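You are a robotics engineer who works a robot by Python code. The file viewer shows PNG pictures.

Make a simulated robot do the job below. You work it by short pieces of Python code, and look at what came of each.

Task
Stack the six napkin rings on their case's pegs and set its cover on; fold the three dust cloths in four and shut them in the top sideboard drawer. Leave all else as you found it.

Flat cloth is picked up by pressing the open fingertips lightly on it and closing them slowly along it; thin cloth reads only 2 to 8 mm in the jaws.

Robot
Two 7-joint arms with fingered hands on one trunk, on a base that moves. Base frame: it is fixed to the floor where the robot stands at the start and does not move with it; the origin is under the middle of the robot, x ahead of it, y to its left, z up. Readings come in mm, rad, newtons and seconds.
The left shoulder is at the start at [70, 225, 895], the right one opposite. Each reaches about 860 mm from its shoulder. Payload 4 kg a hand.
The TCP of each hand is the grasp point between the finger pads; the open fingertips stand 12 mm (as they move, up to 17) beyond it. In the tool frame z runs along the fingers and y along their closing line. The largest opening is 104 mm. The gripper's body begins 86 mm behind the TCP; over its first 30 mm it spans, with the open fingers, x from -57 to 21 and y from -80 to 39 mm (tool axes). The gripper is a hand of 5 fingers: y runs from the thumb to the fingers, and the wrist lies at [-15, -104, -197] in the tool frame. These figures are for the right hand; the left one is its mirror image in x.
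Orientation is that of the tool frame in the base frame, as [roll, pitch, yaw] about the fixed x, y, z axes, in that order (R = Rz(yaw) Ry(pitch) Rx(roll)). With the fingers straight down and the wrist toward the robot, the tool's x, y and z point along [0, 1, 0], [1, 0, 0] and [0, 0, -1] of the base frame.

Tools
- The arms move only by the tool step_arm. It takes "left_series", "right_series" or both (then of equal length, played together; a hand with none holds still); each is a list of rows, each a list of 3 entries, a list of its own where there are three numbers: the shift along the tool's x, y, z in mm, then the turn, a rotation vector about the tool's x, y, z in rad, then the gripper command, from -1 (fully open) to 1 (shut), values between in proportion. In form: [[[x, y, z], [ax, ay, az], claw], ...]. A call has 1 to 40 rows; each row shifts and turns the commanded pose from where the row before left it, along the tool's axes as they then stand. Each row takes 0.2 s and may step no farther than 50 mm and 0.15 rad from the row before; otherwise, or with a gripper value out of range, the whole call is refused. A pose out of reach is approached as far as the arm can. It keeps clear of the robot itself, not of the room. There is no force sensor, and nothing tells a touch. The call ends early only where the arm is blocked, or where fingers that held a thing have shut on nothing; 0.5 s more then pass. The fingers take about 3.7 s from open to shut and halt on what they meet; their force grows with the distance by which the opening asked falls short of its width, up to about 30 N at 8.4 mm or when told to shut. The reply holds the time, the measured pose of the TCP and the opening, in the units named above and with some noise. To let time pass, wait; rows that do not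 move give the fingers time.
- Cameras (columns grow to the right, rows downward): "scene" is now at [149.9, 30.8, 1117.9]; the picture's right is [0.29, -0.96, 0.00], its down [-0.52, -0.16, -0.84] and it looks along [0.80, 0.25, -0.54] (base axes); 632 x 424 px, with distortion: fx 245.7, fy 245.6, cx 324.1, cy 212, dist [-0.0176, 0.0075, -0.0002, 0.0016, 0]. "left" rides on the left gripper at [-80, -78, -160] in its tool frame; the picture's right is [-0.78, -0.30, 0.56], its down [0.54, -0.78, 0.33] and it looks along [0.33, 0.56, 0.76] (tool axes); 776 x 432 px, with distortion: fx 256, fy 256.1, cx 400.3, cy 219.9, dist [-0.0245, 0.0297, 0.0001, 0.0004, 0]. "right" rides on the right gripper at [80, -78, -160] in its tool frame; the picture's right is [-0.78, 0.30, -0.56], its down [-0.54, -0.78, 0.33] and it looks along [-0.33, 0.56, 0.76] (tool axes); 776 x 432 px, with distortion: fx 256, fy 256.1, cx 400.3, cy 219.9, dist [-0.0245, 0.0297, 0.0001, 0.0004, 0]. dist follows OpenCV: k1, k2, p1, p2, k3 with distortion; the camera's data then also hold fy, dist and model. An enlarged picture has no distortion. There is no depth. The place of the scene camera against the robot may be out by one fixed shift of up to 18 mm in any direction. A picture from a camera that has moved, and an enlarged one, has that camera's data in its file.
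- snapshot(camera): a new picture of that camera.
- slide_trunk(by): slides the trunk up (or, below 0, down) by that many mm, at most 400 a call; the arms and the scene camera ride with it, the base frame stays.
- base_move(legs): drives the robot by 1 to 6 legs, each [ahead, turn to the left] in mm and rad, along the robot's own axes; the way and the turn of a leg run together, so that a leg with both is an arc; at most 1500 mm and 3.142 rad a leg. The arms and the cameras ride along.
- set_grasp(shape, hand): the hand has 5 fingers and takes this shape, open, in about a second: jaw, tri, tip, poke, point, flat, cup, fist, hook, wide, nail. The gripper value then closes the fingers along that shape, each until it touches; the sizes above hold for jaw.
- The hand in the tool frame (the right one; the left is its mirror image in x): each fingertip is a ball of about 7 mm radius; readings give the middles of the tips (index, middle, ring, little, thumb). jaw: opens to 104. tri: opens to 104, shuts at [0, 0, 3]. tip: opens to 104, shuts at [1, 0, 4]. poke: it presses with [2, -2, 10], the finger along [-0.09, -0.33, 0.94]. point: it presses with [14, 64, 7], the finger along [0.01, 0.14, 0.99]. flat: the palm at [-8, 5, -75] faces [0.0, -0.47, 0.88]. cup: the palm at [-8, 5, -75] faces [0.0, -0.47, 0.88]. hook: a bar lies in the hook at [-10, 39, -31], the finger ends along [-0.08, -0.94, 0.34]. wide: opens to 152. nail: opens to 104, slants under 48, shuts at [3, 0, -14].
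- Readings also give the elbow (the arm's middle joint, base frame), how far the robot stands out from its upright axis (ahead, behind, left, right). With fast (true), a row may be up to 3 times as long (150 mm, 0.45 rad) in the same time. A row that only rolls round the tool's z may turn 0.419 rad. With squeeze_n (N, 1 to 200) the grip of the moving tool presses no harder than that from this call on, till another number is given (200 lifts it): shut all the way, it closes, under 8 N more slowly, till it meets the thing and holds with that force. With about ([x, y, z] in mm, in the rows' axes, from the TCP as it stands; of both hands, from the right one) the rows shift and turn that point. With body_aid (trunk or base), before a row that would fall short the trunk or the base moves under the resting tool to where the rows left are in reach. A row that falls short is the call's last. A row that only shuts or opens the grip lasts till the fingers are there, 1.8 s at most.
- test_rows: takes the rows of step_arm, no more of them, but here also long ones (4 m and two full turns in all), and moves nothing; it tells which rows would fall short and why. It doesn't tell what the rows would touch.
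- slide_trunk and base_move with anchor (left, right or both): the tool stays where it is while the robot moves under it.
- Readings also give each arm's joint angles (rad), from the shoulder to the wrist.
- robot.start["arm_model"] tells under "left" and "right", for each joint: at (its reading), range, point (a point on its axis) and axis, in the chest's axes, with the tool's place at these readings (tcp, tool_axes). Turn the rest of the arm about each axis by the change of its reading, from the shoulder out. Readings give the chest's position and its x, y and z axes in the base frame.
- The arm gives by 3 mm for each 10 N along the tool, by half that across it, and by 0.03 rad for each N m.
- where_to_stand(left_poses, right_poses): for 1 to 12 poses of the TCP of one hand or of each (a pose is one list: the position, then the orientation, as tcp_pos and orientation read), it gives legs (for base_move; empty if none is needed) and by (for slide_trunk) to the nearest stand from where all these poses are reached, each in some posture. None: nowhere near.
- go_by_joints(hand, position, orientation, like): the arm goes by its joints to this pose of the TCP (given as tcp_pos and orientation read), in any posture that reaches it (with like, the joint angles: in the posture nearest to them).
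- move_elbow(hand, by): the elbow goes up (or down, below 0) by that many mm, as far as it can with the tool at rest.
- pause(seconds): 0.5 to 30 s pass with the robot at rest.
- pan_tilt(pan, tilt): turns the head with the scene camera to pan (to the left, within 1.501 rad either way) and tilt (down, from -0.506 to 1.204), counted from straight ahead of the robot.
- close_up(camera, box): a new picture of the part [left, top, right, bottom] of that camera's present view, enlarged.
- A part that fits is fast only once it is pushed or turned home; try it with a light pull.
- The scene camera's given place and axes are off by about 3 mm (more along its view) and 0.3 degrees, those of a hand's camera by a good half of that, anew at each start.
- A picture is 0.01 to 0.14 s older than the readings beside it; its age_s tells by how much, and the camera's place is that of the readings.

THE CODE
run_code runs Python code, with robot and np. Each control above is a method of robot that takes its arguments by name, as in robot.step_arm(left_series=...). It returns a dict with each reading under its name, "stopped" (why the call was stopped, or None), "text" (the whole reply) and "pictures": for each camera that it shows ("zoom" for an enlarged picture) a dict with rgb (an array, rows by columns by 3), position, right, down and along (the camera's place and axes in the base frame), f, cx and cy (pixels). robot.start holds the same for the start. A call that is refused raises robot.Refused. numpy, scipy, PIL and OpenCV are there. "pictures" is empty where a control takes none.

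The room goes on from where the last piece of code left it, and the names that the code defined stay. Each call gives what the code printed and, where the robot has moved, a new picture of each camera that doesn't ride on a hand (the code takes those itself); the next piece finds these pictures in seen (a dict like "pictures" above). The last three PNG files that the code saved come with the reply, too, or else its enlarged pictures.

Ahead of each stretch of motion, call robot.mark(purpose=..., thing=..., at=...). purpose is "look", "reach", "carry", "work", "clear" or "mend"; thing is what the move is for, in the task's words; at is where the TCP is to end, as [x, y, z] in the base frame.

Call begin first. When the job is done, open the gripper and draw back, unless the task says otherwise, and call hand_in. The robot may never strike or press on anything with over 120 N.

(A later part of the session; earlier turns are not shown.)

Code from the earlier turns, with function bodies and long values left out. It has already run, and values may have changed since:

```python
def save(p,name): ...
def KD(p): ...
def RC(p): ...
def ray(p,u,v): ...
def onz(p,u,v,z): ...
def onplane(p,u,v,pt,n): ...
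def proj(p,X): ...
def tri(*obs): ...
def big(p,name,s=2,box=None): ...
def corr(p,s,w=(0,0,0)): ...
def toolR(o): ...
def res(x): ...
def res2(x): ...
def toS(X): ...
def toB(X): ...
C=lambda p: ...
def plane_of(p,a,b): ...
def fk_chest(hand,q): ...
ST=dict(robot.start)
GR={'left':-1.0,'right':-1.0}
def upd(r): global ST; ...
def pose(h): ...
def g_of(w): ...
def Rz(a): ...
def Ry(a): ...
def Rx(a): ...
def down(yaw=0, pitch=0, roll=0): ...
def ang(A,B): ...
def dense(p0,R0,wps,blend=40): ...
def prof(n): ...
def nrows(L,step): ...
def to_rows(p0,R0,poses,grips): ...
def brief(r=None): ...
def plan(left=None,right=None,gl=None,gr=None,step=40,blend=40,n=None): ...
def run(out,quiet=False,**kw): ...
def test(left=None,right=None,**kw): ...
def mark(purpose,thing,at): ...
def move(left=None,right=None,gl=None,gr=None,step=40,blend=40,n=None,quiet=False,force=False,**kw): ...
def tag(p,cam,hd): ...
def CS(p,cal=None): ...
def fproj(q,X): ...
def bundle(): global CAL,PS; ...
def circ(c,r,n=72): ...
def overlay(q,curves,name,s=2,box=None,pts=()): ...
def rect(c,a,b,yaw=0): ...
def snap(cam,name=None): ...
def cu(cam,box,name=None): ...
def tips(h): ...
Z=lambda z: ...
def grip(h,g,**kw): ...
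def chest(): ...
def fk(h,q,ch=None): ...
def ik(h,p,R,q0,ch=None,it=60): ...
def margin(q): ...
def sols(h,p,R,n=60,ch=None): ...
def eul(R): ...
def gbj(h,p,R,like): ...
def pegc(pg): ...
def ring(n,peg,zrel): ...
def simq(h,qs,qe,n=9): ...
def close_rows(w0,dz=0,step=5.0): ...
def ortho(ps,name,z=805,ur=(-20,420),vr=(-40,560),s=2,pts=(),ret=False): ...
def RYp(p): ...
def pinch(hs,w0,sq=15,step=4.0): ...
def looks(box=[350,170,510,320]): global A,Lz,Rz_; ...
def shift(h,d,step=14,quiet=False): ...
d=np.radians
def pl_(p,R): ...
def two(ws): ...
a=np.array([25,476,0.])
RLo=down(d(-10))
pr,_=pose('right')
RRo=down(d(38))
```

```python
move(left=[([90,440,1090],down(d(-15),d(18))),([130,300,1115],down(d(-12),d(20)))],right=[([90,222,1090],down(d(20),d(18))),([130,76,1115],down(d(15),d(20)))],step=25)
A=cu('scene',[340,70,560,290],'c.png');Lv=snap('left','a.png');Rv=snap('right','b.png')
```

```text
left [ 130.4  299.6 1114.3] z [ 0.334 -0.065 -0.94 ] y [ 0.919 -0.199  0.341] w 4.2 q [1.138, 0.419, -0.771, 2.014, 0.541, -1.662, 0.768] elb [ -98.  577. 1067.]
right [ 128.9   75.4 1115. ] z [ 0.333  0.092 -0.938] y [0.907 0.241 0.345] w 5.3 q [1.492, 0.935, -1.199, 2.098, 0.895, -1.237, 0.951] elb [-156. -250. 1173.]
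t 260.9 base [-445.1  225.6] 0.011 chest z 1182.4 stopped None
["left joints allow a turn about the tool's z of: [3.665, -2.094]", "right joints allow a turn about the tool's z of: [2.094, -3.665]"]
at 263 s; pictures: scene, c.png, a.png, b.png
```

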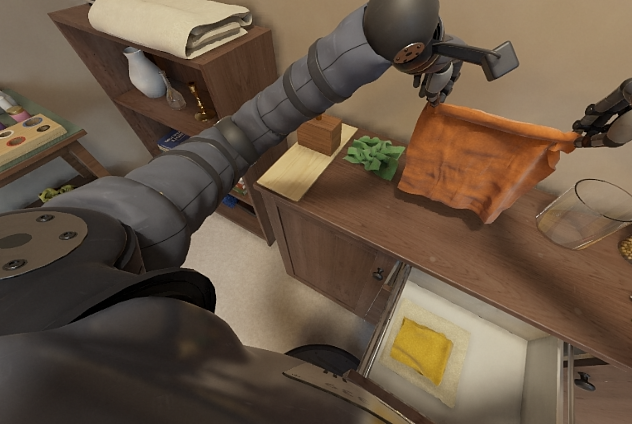

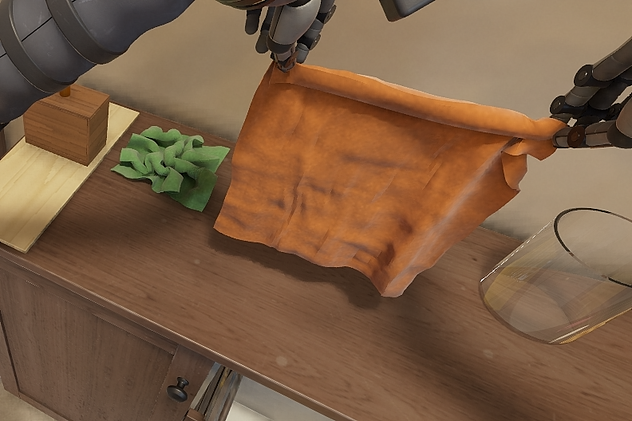

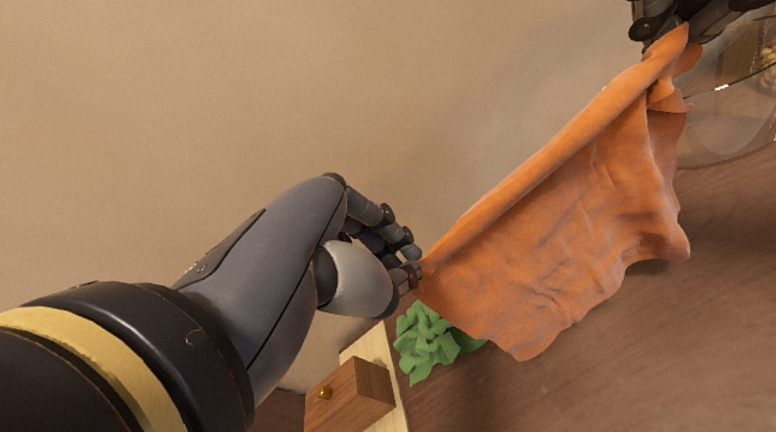

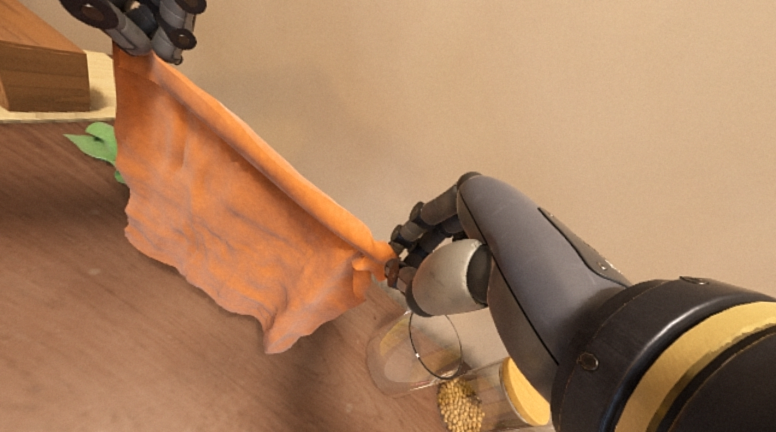

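```python
A1=cu('scene',[470,110,600,230],'a.png');L2=cu('left',[580,0,740,140],'b.png');R2=cu('right',[240,190,440,370],'c.png')
print('BL',tri((CS(A),213,226),(CS(Lv),522,361)),'BRfold',tri((CS(A),385,297),(CS(Rv),269,354),(CS(Lv),688,258)))
```

```text
BL (array([136.583, 308.159, 867.513]), [2.9, 2.9]) BRfold (array([131.643,  89.237, 869.206]), [2.5, 1.8, 2.5])
at 263 s; pictures: a.png, b.png, c.png
```

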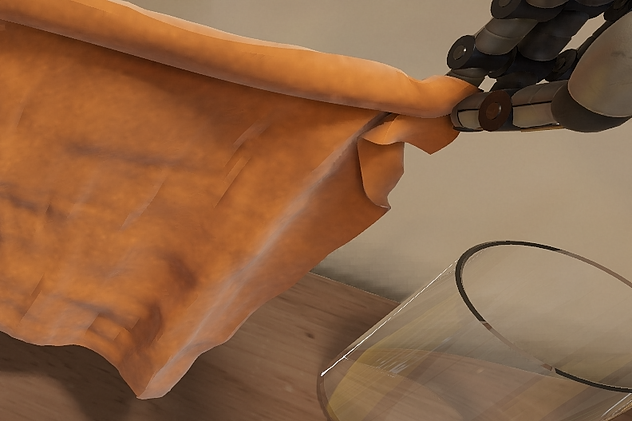

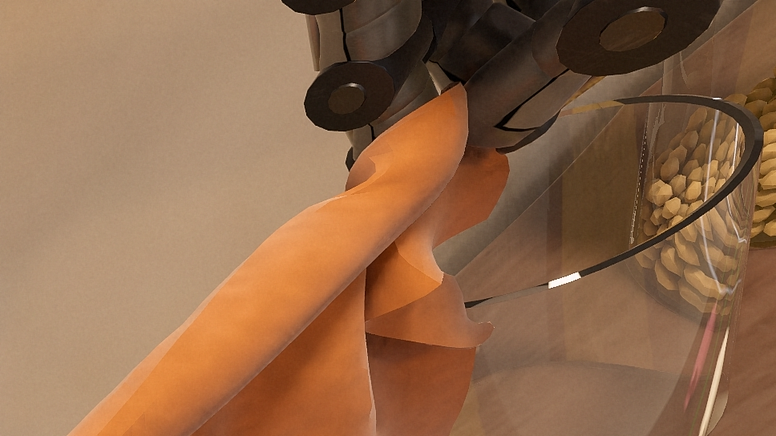

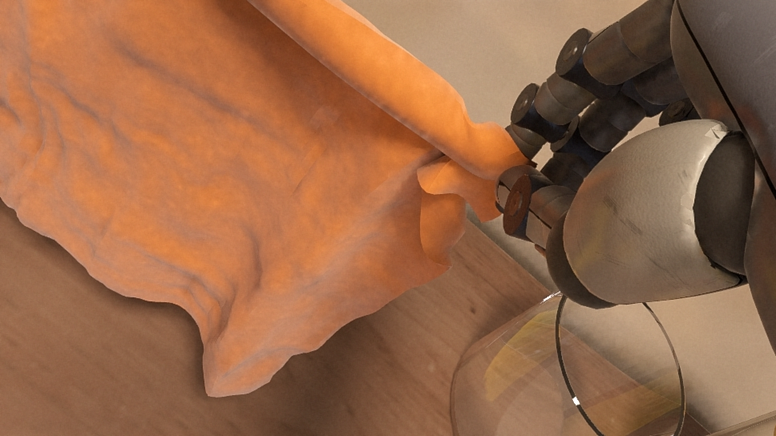

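```python
mark('work','orange dust cloth',[50,300,822])
yL,yR=d(-10),d(15)
wl=[([325,300,1090],down(yL,d(20))),([295,300,1045],down(yL,d(20))),([120,301,880],down(yL,d(18))),([45,302,824],down(yL,d(15)))]
wr=[([325,72,1090],down(yR,d(20))),([295,72,1045],down(yR,d(20))),([120,71,880],down(yR,d(18))),([45,70,824],down(yR,d(15)))]
move(left=wl,right=wr,step=22,blend=20)
A=cu('scene',[350,130,540,300],'c.png');Lv=snap('left');Rv=snap('right')
ortho([A,Lv,Rv],'b.png',ur=(0,360),vr=(0,350),s=1.5)
```

```text
left [ 44.3 300.2 824.1] z [ 0.256 -0.05  -0.965] y [ 0.951 -0.168  0.261] w 4.2 q [0.482, 0.562, -1.025, 2.094, -0.023, -1.271, 0.995] elb [-241.  614.  930.]
right [ 45.7  69.  823.7] z [ 0.253  0.062 -0.965] y [0.933 0.249 0.261] w 5.3 q [0.803, 0.991, -1.391, 2.166, 0.089, -0.99, 1.283] elb [-222. -262. 1046.]
t 268.9 base [-445.1  225.6] 0.011 chest z 1180.3 stopped None
["left joints allow a turn about the tool's z of: [4.538, -1.396]", "right joints allow a turn about the tool's z of: [1.745, -0.873]"]
at 269 s; pictures: scene, c.png, b.png
```

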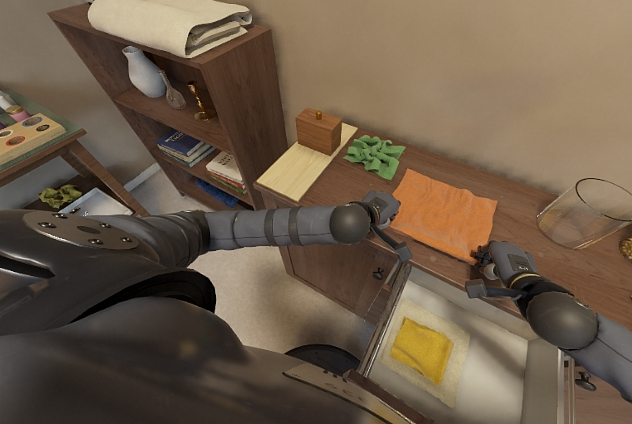

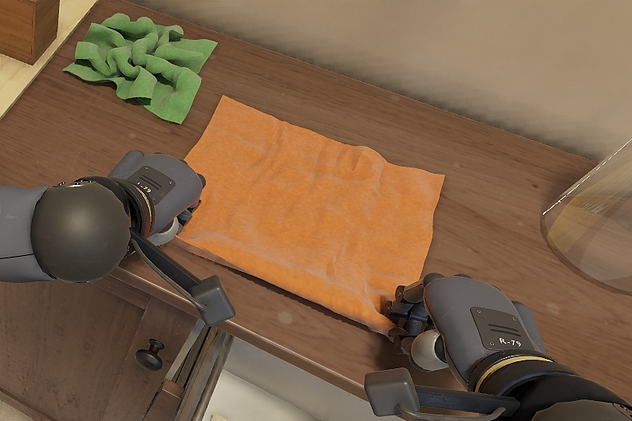

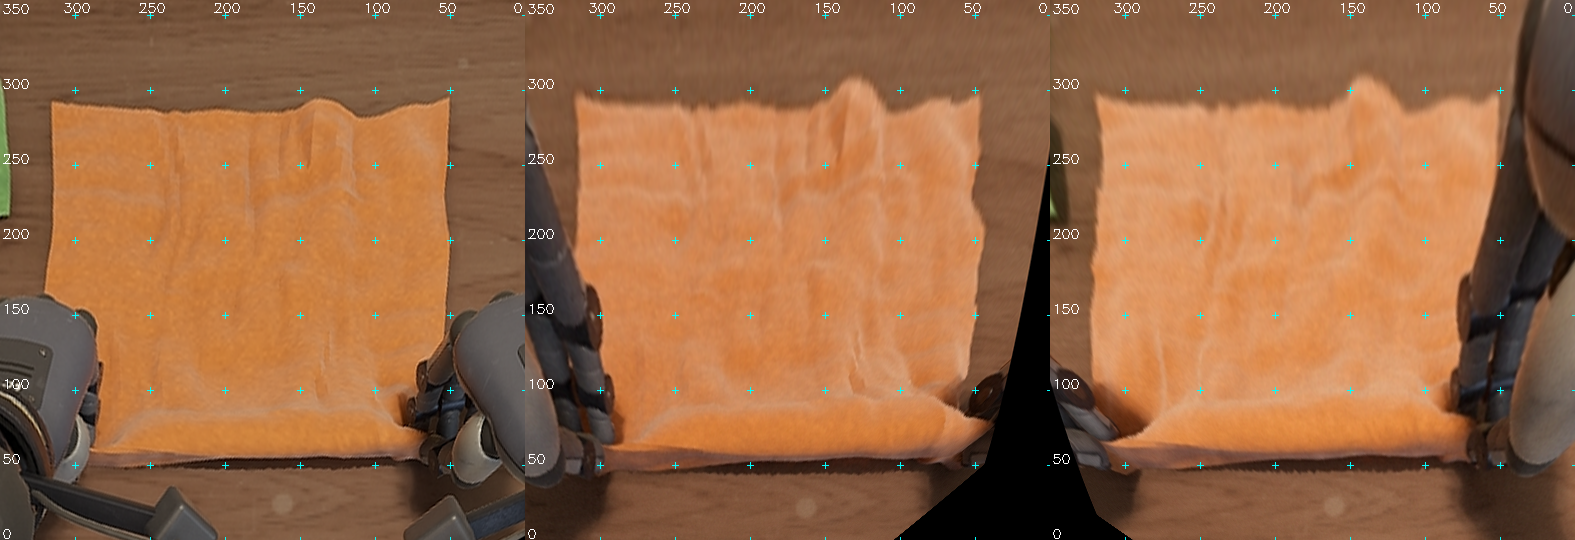

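```python
def press(hs,z=810.3):
    # final descent by rows on the commanded pose
    out={}
    for h,zz in zip(hs,z if isinstance(z,(list,tuple)) else [z]*len(hs)):
        p,R=pose(h); dz=p[2]-zz
        out[h+'_series']=[[[float(x) for x in R.T@np.array([0,0,-dz*f])],[0,0,0],GR[h]] for f in (0.45,0.35,0.2)]
    run(out,quiet=True); print([pose(h)[0].round(1) for h in hs])
mark('clear','orange dust cloth',[60,300,880])
rows=[[[0,0,0],[0,0,0],g_of(24)]]
run({'left_series':rows,'right_series':rows},quiet=True)
a=np.array([265,300,0.]);b=np.array([266,67,0.]);RYl=down(d(-4));RYr=down(d(4))
mark('reach','orange dust cloth',a+Z(811))
move(left=[([45,303,872],down(yL,d(12))),(a+[-15,0,875],RYl),(a+Z(830),RYl)],right=[([45,68,872],down(yR,d(12))),(b+[-15,0,875],RYr),(b+Z(830),RYr)],gl=g_of(28),gr=g_of(28),step=32,blend=25)
A=cu('scene',[350,130,540,300],'c.png');Lv=snap('left');Rv=snap('right')
ortho([A,Lv,Rv],'b.png',ur=(0,360),vr=(0,350),s=1.5,pts=list(tips('left'))+list(tips('right')))
```

```text
left [264.7 300.  829.8] z [ 0.003 -0.002 -1.   ] y [ 0.998 -0.07   0.004] w 28.1 q [0.979, 0.145, -0.89, 1.025, 0.426, -1.122, 0.599] elb [-102.  487. 1008.]
right [265.6  67.5 828.8] z [-0.001 -0.002 -1.   ] y [ 0.997  0.075 -0.002] w 27.0 q [1.18, 0.485, -1.363, 1.154, 0.817, -0.941, 0.761] elb [ -90. -130. 1070.]
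t 272.9 base [-445.1  225.6] 0.011 chest z 1180.8 stopped None
["left joints allow a turn about the tool's z of: [1.047, -1.047]", "right joints allow a turn about the tool's z of: [1.396, -1.047]"]
at 273 s; pictures: scene, c.png, b.png
```

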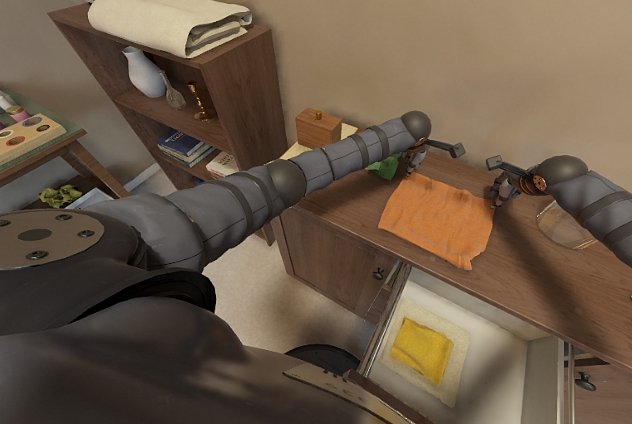

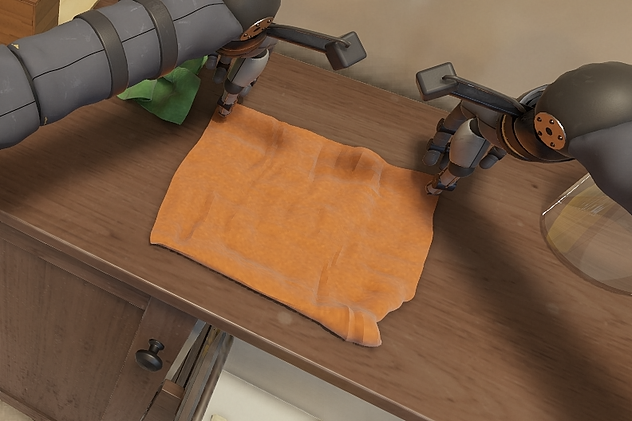

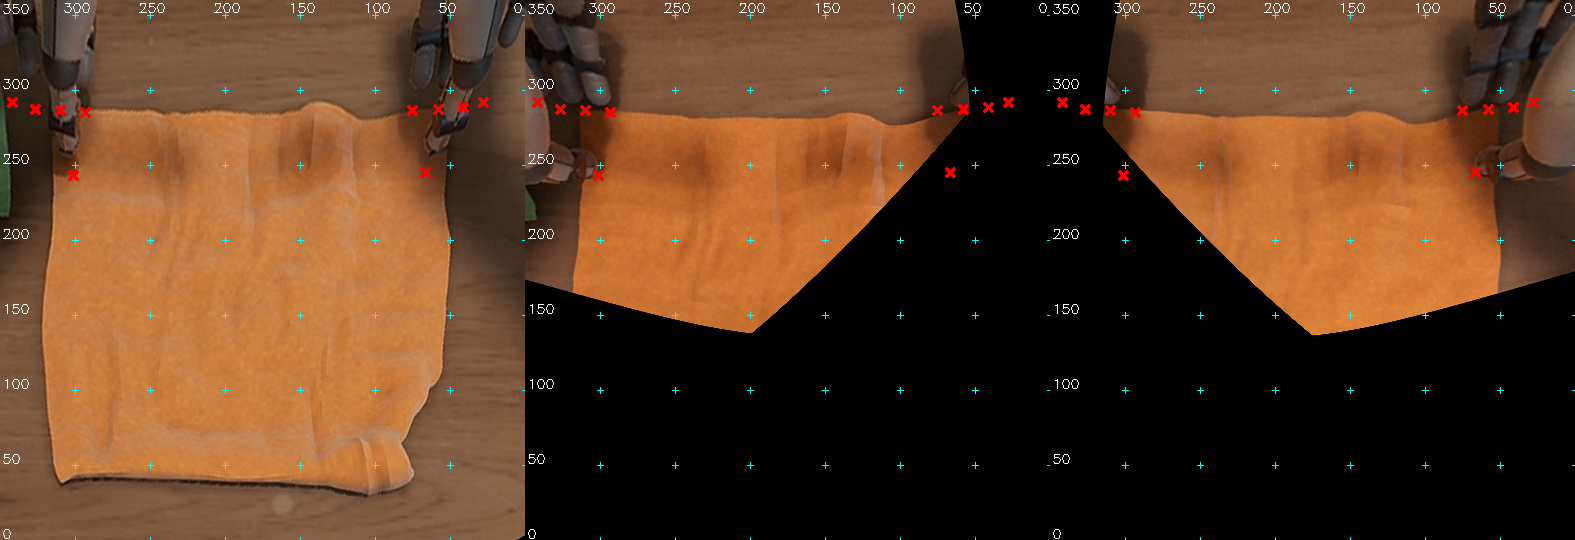

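```python
a=np.array([259,299,0.]);b=np.array([260,68,0.])
move(left=[(a+Z(817),RYl),(a+Z(810.4),RYl)],right=[(b+Z(817),RYr),(b+Z(810.4),RYr)],step=9,blend=3,quiet=True)
print(pose('left')[0],pose('right')[0])
pinch(['left','right'],28,sq=15)
looks([380,130,540,250])
```

```text
[259.108 298.873 812.9  ] [260.25   68.019 813.5  ]
left [258.7 298.3 813. ] w 0.0 [[-4.5, 4.1, 5.3], [11.2, 1.7, 4.1], [28.4, 0.0, 0.6], [43.5, 1.8, -11.8], [2.4, -2.1, 2.7]]
right [259.5  68.8 813.1] w 7.6 [[6.7, 10.2, 3.1], [-9.4, 8.6, 2.5], [-27.7, 6.1, 0.6], [-43.6, 7.4, -12.9], [0.7, -2.8, -0.3]]
at 277 s; pictures: scene, a.png, b.png, c.png
```

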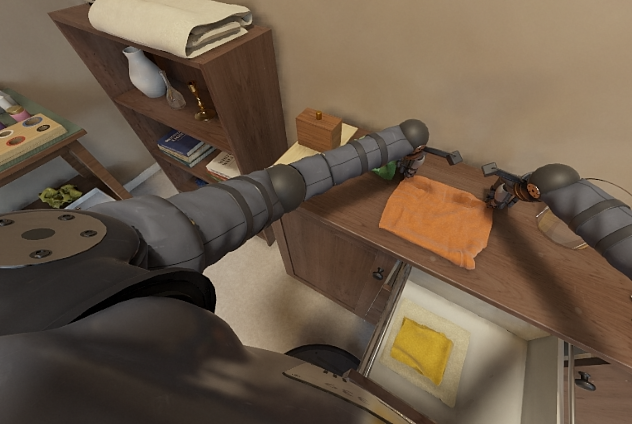

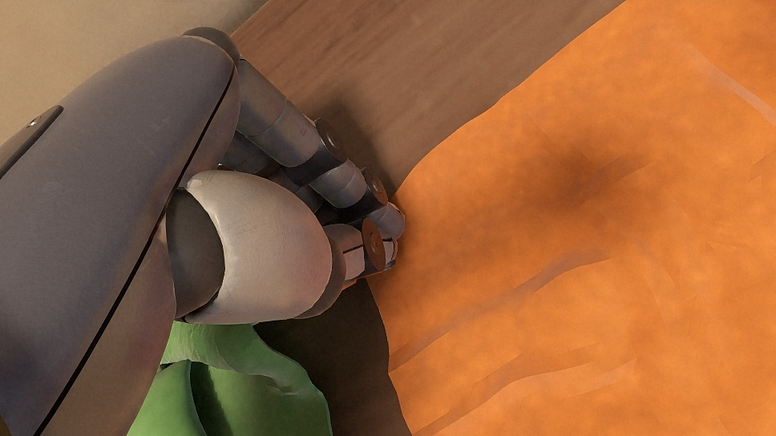

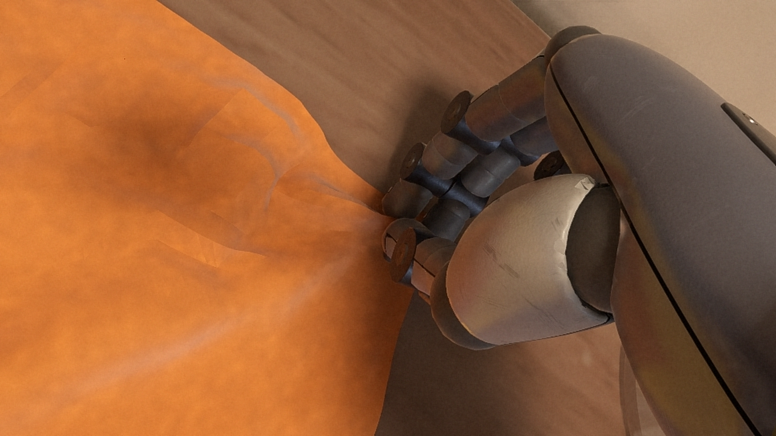

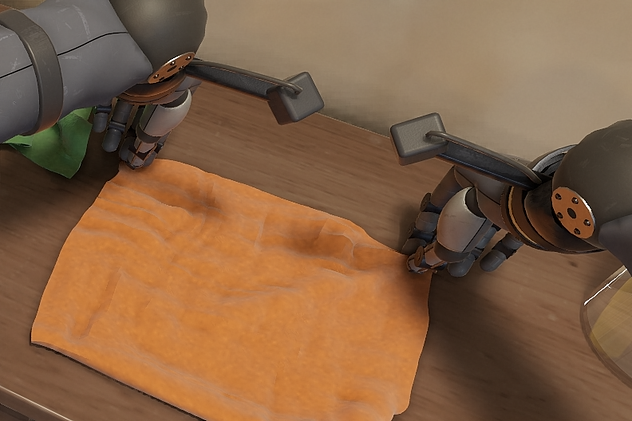

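```python
mark('mend','orange dust cloth',[245,300,811])
move(left=[([256,299,828],down(d(-4),d(2.5)))],gl=lambda a:1.0 if a<0.4 else g_of(32),step=8,n=6,quiet=True)
Lv=snap('left');A=cu('scene',[370,130,470,215])
ortho([A,Lv],'b.png',ur=(160,320),vr=(220,360),s=4,pts=list(tips('left')))
print(ST['left_fingertips'],pose('left'))
```

```text
[[-6.9, 22.8, 4.0], [10.3, 22.7, 3.6], [26.9, 24.8, 0.1], [42.6, 24.7, -11.6], [-0.1, -23.5, 3.2]] (array([255.929, 300.267, 825.6  ]), array([[ 0.066,  0.997,  0.035],
       [ 0.998, -0.066,  0.002],
       [ 0.004,  0.035, -0.999]]))
at 279 s; pictures: scene, b.png
```

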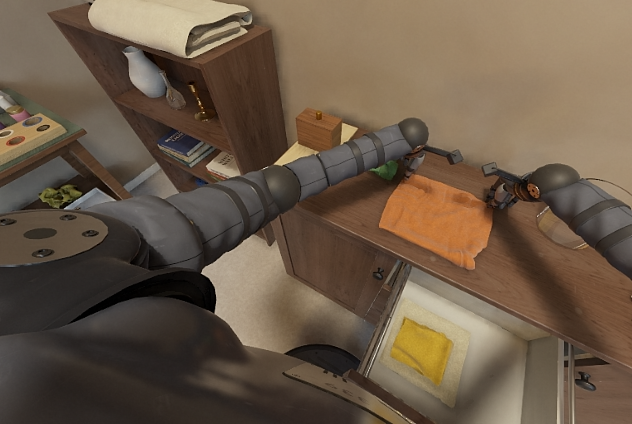

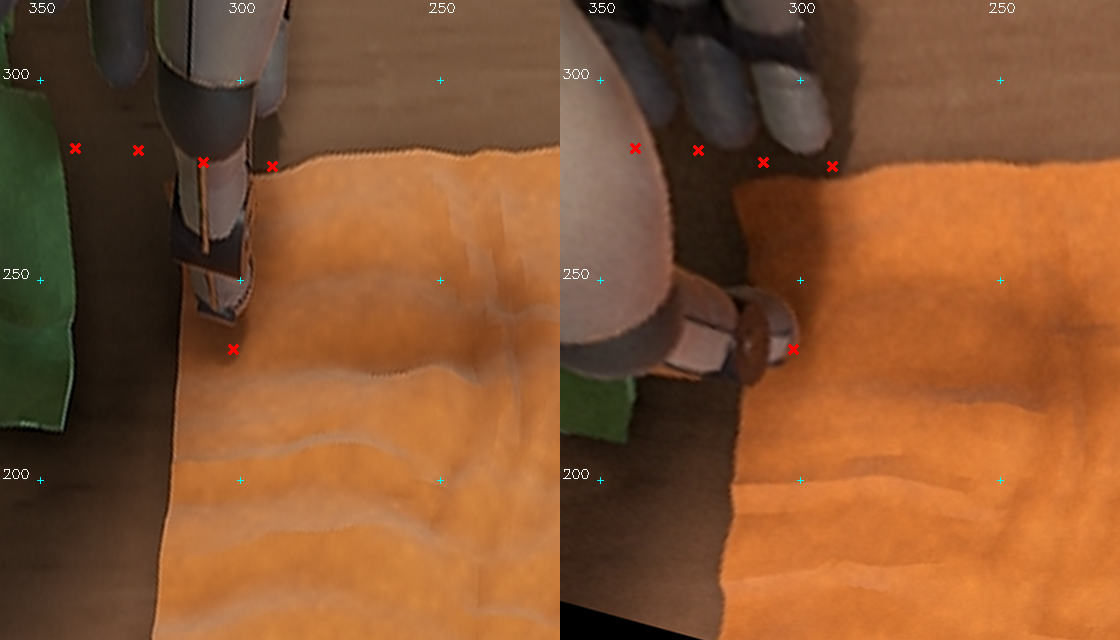

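```python
a=np.array([246,300,0.]);RP=down(d(-4),d(3))
move(left=[(a+Z(820),RP),(a+Z(810.2),RP)],step=8,blend=3,quiet=True)
print(pose('left')[0],pose('left')[1][:,2],ST['left_fingertips'])
pinch(['left'],32,sq=15)
cu('left',[310,160,520,360],'a.png');
```

```text
[246.306 299.487 814.2  ] [ 0.062 -0.006 -0.998] [[-6.9, 22.8, 4.0], [10.3, 22.7, 3.6], [26.9, 24.8, 0.1], [42.6, 24.7, -11.6], [0.1, -24.8, 2.7]]
left [246.1 299.2 812.9] w 0.0 [[-4.6, 4.0, 4.1], [9.9, 1.1, 3.6], [27.5, -0.1, 0.0], [42.3, 1.7, -12.3], [0.8, -2.5, 3.5]]
at 283 s; pictures: scene, a.png
```

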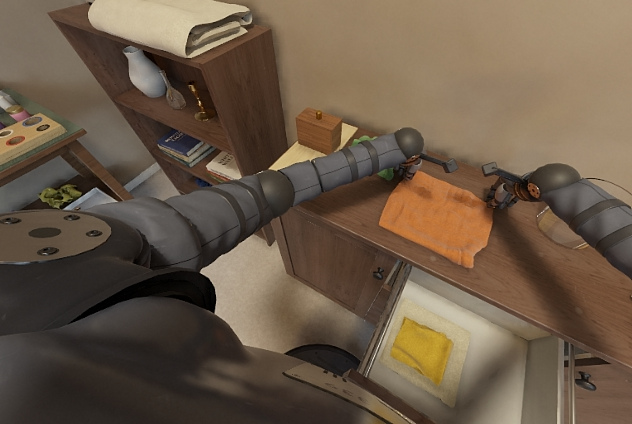

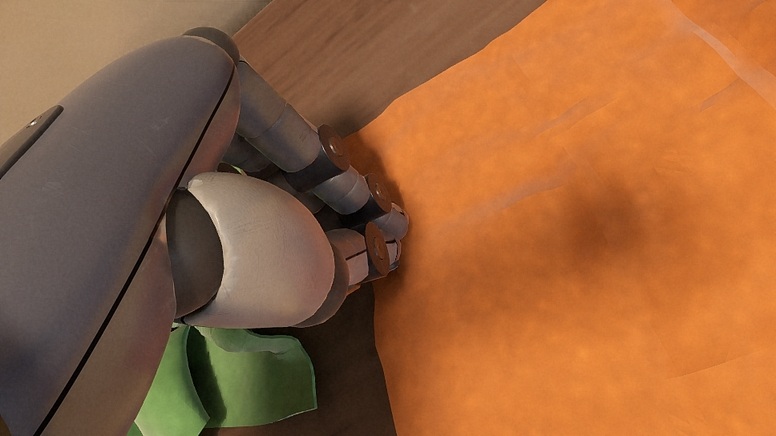

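```python
RP=down(d(-4),d(1))
move(left=[([250,299,826],RP)],gl=lambda a:1.0 if a<0.3 else g_of(44),step=8,n=8,quiet=True)
Lv=snap('left');A=cu('scene',[370,130,470,215])
ortho([A,Lv],'b.png',ur=(160,320),vr=(220,360),s=4,pts=list(tips('left')))
print(ST['left_fingertips'],pose('left'))
```

```text
[[-6.0, 28.7, 4.3], [10.4, 28.5, 4.4], [27.3, 28.9, 0.2], [42.9, 30.9, -12.2], [0.3, -30.0, 2.4]] (array([250.165, 299.571, 823.8  ]), array([[ 0.075,  0.997,  0.014],
       [ 0.997, -0.075,  0.002],
       [ 0.003,  0.014, -1.   ]]))
at 285 s; pictures: scene, b.png
```

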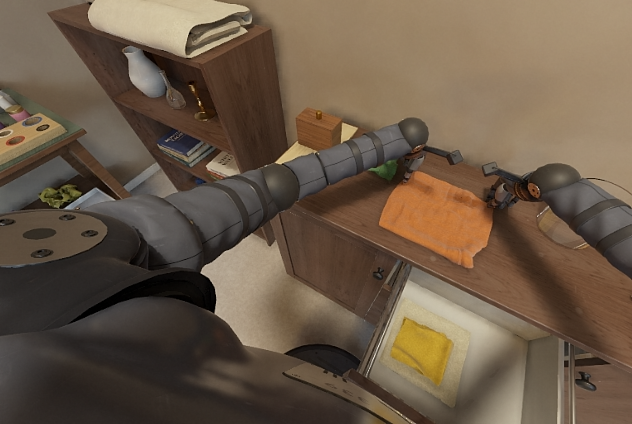

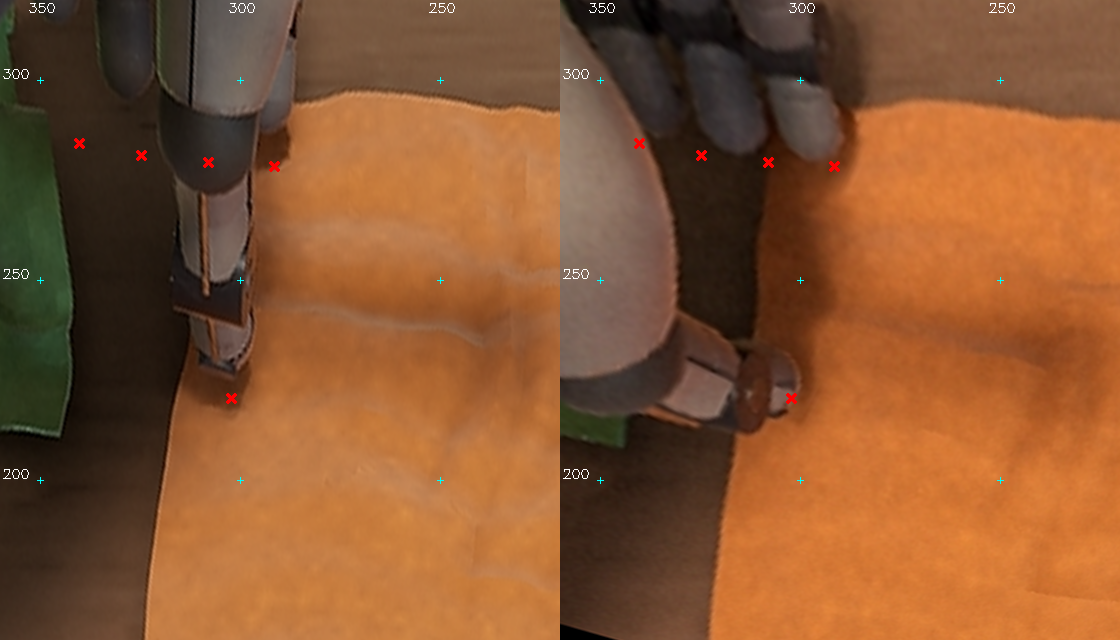

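```python
a=np.array([256,293,0.]);RP=down(d(-4),d(0.8))
move(left=[(a+Z(819),RP),(a+Z(809.3),RP)],step=8,blend=3,quiet=True)
print(pose('left')[0],pose('left')[1][:,2],ST['left_fingertips'])
run({'left_series':[[[0,0,0],[0,0,0],g_of(w)] for w in(40,36,32,28,24,20)]},quiet=True);print(ST['left_fingertips'])
cu('left',[310,160,520,360],'a.png');cu('scene',[380,140,450,200],'b.png');
```

```text
[256.261 292.433 812.8  ] [ 0.016  0.002 -1.   ] [[-6.0, 28.7, 4.3], [10.4, 28.5, 4.4], [27.3, 28.9, 0.2], [42.9, 30.9, -12.2], [1.4, -30.0, 3.0]]
[[-6.2, 12.3, 1.5], [10.8, 15.1, 2.3], [27.1, 14.6, 0.4], [42.5, 15.5, -12.6], [-1.5, -2.9, -0.4]]
at 289 s; pictures: scene, a.png, b.png
```

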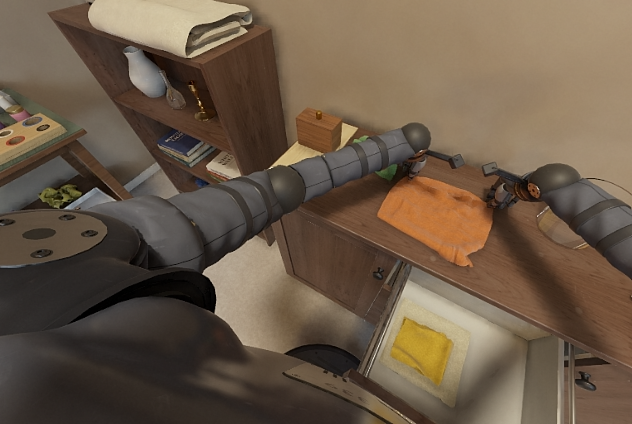

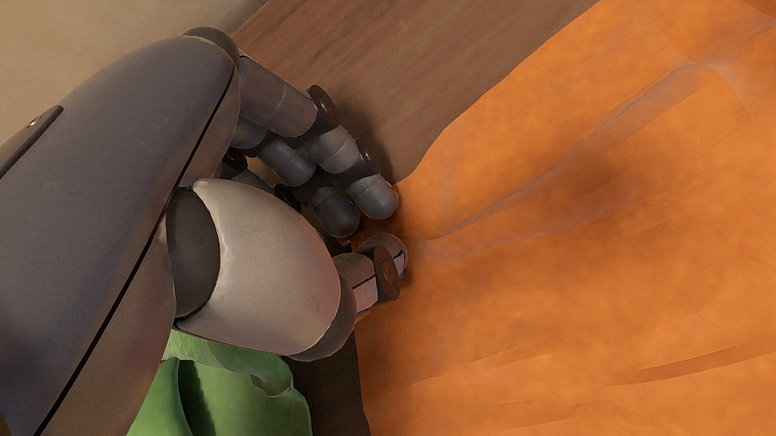

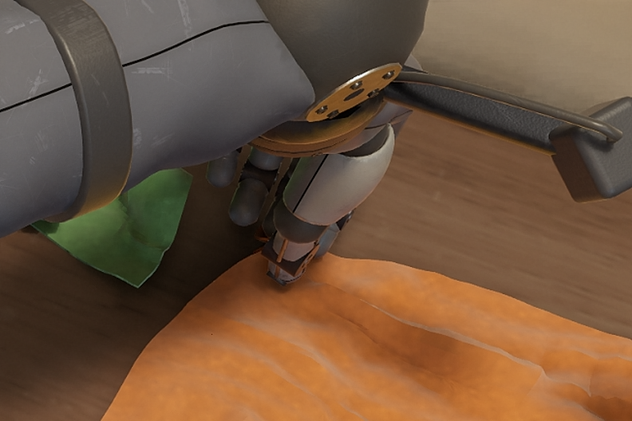

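```python
grip('left',1,squeeze_n=15);print(ST['left_fingertips'],ST['left_width'])
mark('work','orange dust cloth',[245,300,1115])
move(left=[([250,295,850],RYl),([215,298,930],down(d(-3),d(5)))],right=[([253,64,850],RYr),([215,58,930],down(d(3),d(5)))],step=18,quiet=True)
print(ST['left_width'],ST['right_width'])
A=cu('scene',[350,110,540,290],'c.png')
```

```text
[[-6.6, 10.8, 3.2], [10.7, 11.7, 3.0], [26.7, 9.3, -0.1], [42.0, 11.3, -11.0], [-0.7, -1.5, -0.2]] 11.0
left [220.3 298.2 916.8] z [ 0.073 -0.004 -0.997] y [ 0.996 -0.056  0.074] w 0.0 q [0.977, 0.265, -0.88, 1.447, 0.407, -1.388, 0.73] elb [-108.  527. 1011.]
right [220.1  58.5 917.3] z [ 0.075  0.002 -0.997] y [0.996 0.056 0.075] w 7.2 q [1.241, 0.679, -1.316, 1.569, 0.757, -1.138, 0.93] elb [-112. -187. 1098.]
t 291.6 base [-445.1  225.6] 0.011 chest z 1180.4 stopped stopped in row 8 (left hand): the held thing left the tool; the commanded pose is now the measured one
["left joints allow a turn about the tool's z of: [1.745, -1.571]", "right joints allow a turn about the tool's z of: [2.094, -1.92]", 'stopped in row 8 (left hand): the held thing left the tool; the commanded pose is now the measured one']
0.0 7.2
at 292 s; pictures: scene, c.png
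```

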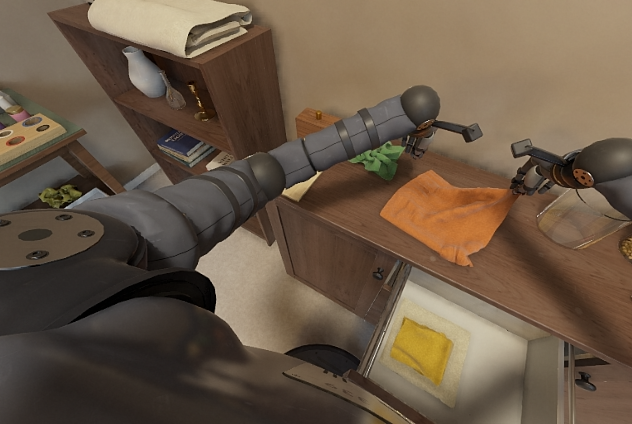

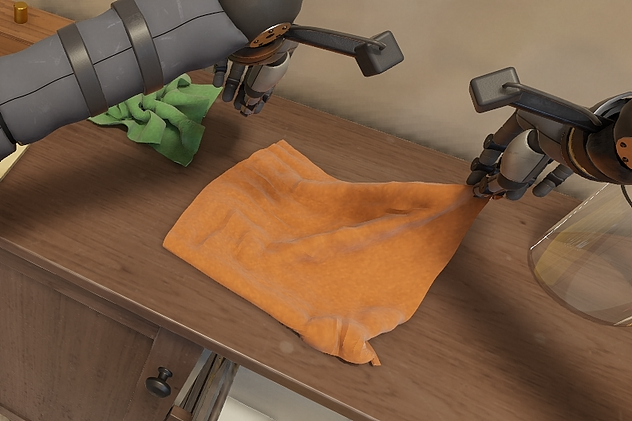

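```python
Lv=cu('left',[400,100,680,330],'a.png');Rv=cu('right',[0,0,300,220],'c.png');A=cu('scene',[385,145,485,225])
ortho([A,Lv,Rv],'b.png',ur=(170,330),vr=(190,340),s=3.5)
```

```text
at 292 s; pictures: a.png, c.png, b.png
```

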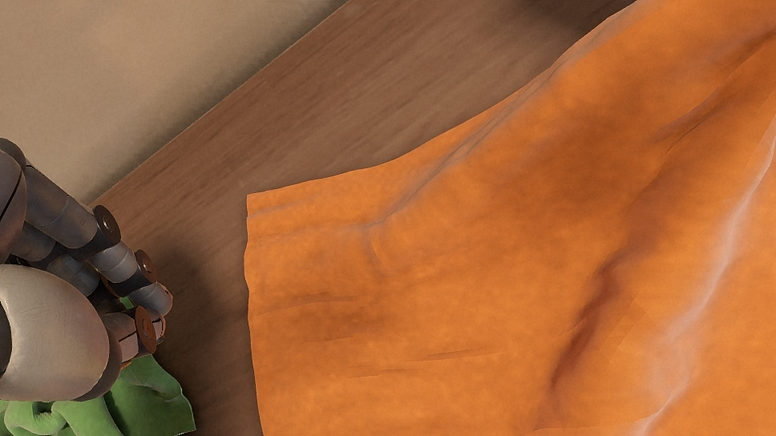

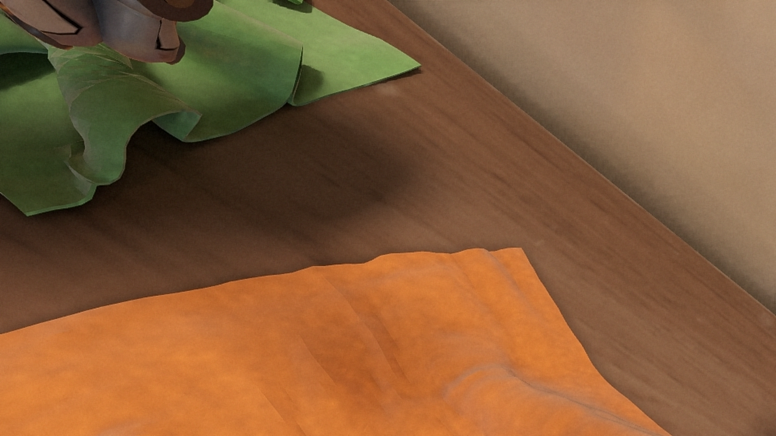

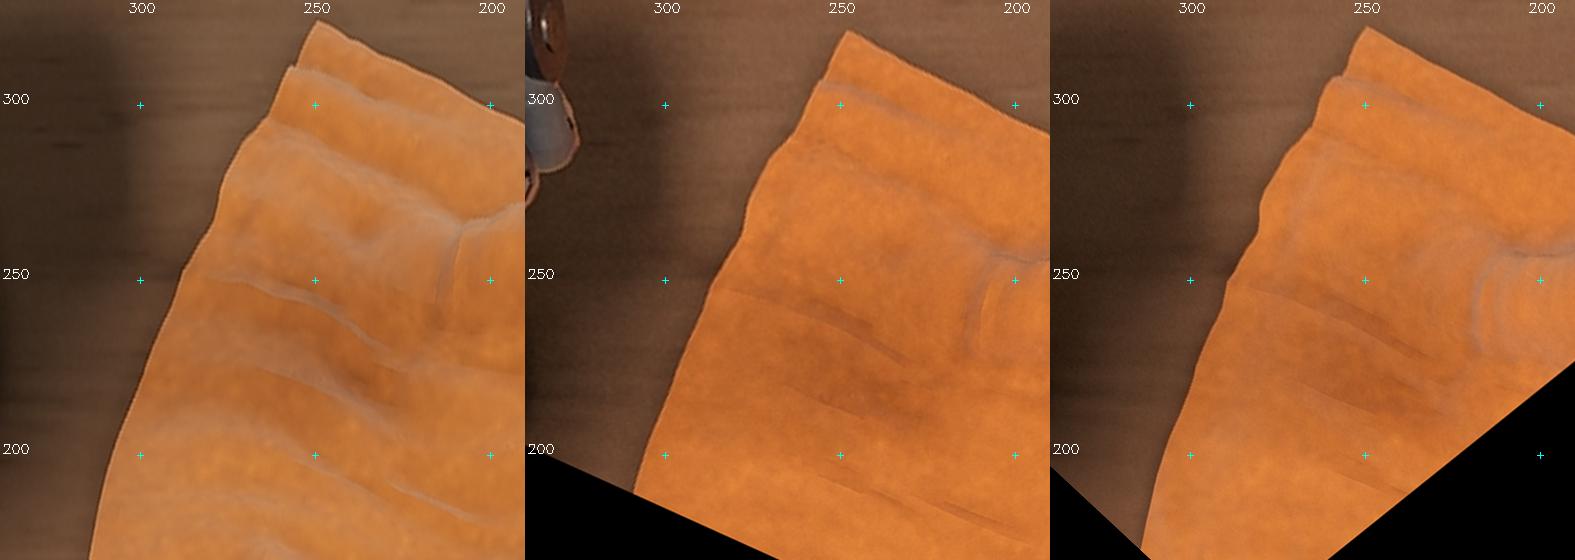

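```python
a=np.array([278,246,0.]);RP=down(d(-25),d(0.8))
mark('mend','orange dust cloth',a+Z(810))
move(left=[(a+[-8,8,860],RP),(a+Z(822),RP)],gl=g_of(46),step=20,n=9,quiet=True)
move(left=[(a+Z(809.3),RP)],step=7,quiet=True)
print(pose('left')[0],pose('left')[1][:,2],ST['left_fingertips'])
cu('left',[310,160,520,360],'a.png')
run({'left_series':[[[0,0,0],[0,0,0],g_of(w)] for w in(42,38,34,30,26,22)]},quiet=True);print(ST['left_fingertips'])
cu('left',[340,200,480,320],'b.png');cu('right',[60,60,260,200],'c.png');
```

```text
[277.898 245.481 812.7  ] [ 0.015 -0.005 -1.   ] [[-5.5, 29.9, 4.0], [10.4, 30.5, 5.0], [27.5, 31.5, -0.1], [43.6, 32.2, -12.8], [0.9, -31.3, 3.2]]
[[-6.7, 11.9, 2.9], [11.5, 15.3, 2.8], [27.1, 13.2, -0.5], [42.6, 14.7, -12.4], [-1.3, -8.7, 1.0]]
at 297 s; pictures: scene, a.png, b.png, c.png
```

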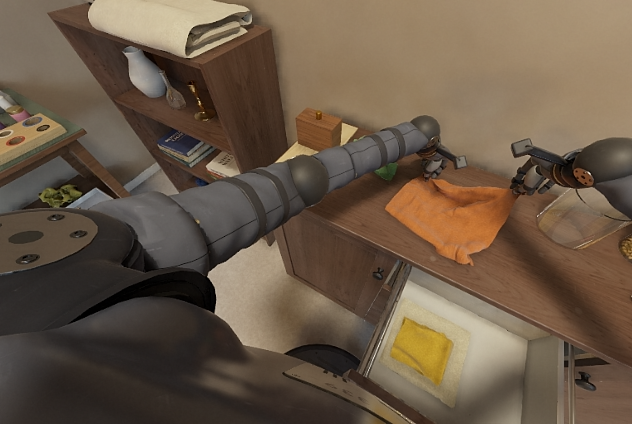

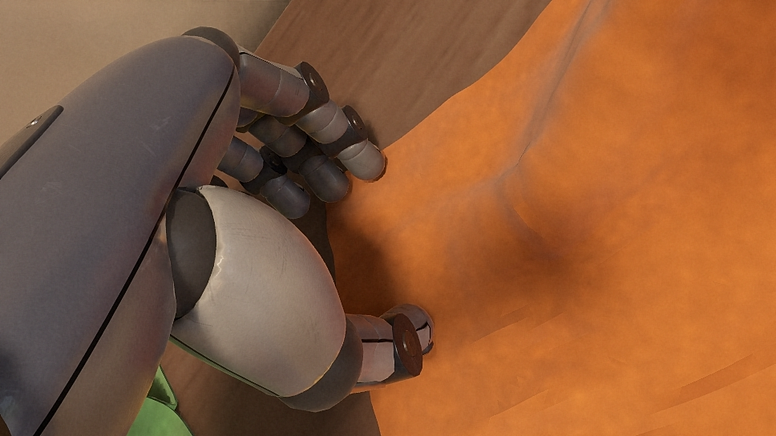

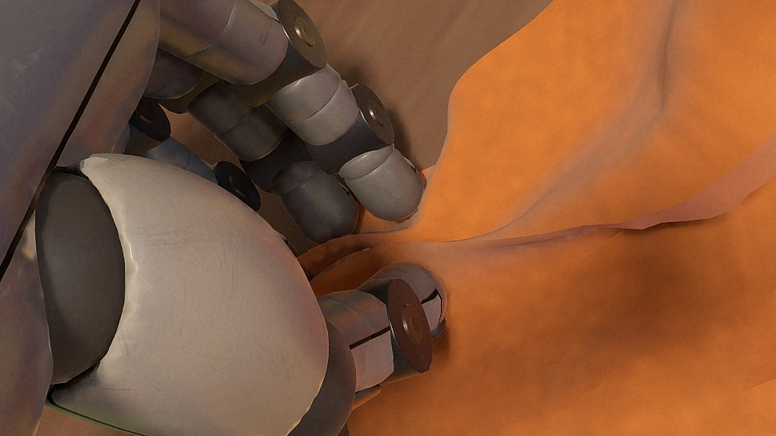

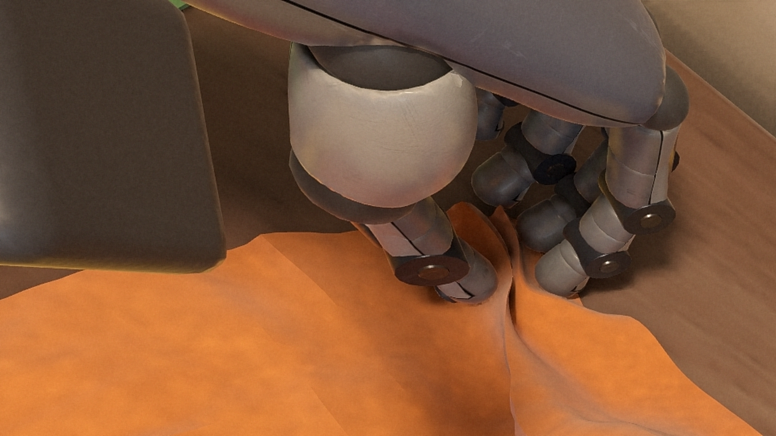

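```python
grip('left',1,squeeze_n=18);print(ST['left_fingertips'],ST['left_width'])
mark('work','orange dust cloth',[240,290,1115])
move(left=[([272,250,845],down(d(-22))),([235,282,930],down(d(-10),d(5))),([225,292,1040],down(d(-6),d(14))),([240,294,1115],down(d(-5),d(18)))],
     right=[([222,60,922],down(d(4),d(4))),([228,62,945],down(d(5),d(6))),([225,70,1040],down(d(5),d(14))),([240,72,1115],down(d(5),d(18)))],step=20)
A=cu('scene',[350,50,570,270],'c.png');Lv=snap('left','a.png');Rv=snap('right','b.png')
```

```text
[[-4.3, 10.2, 1.9], [10.8, 12.5, 1.8], [26.9, 8.8, 0.7], [42.2, 11.1, -11.5], [-0.9, -3.8, 0.3]] 11.8
left [ 240.3  294.1 1113.7] z [ 0.304 -0.027 -0.952] y [ 0.948 -0.085  0.306] w 5.7 q [1.243, 0.25, -0.784, 1.534, 0.445, -1.511, 0.675] elb [ -72.  524. 1090.]
right [ 239.8   72.5 1114.7] z [ 0.311  0.027 -0.95 ] y [0.946 0.082 0.312] w 7.2 q [1.485, 0.677, -1.175, 1.651, 0.799, -1.274, 0.869] elb [-100. -187. 1165.]
t 302.4 base [-445.1  225.6] 0.011 chest z 1180.3 stopped None
["left joints allow a turn about the tool's z of: [1.92, -1.047]", "right joints allow a turn about the tool's z of: [2.269, -2.094]"]
at 305 s; pictures: scene, c.png, a.png, b.png
```

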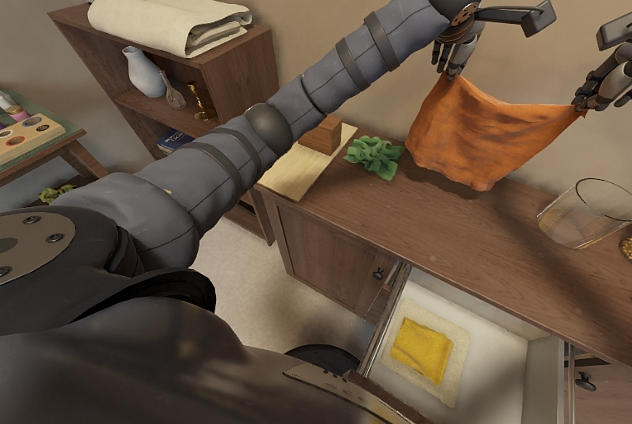

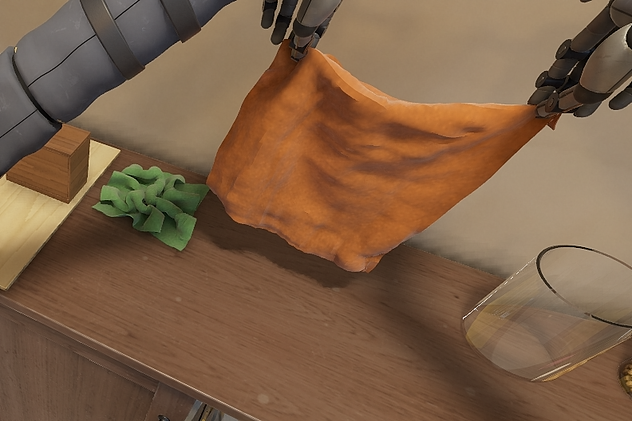

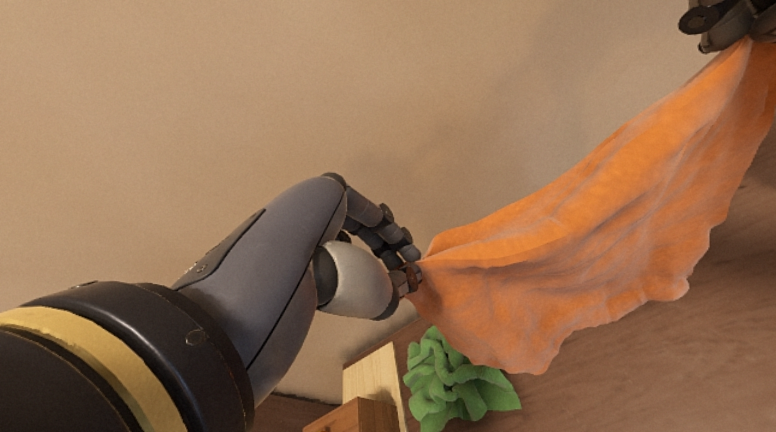

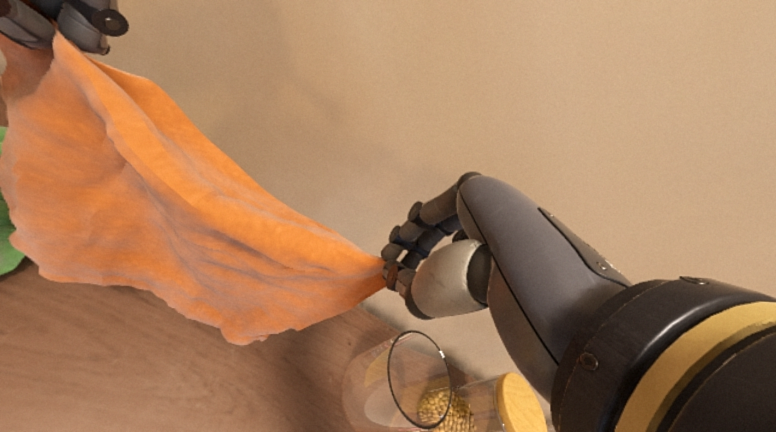

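```python
move(left=[([240,298,1114],down(d(-5),d(18)))],right=[([240,60,1114],down(d(5),d(18)))],step=6,quiet=True)
A=cu('scene',[390,130,520,210],'c.png');L2=cu('left',[440,220,720,400],'a.png');R2=cu('right',[0,200,330,380],'b.png')
```

```text
at 307 s; pictures: scene, c.png, a.png, b.png
```

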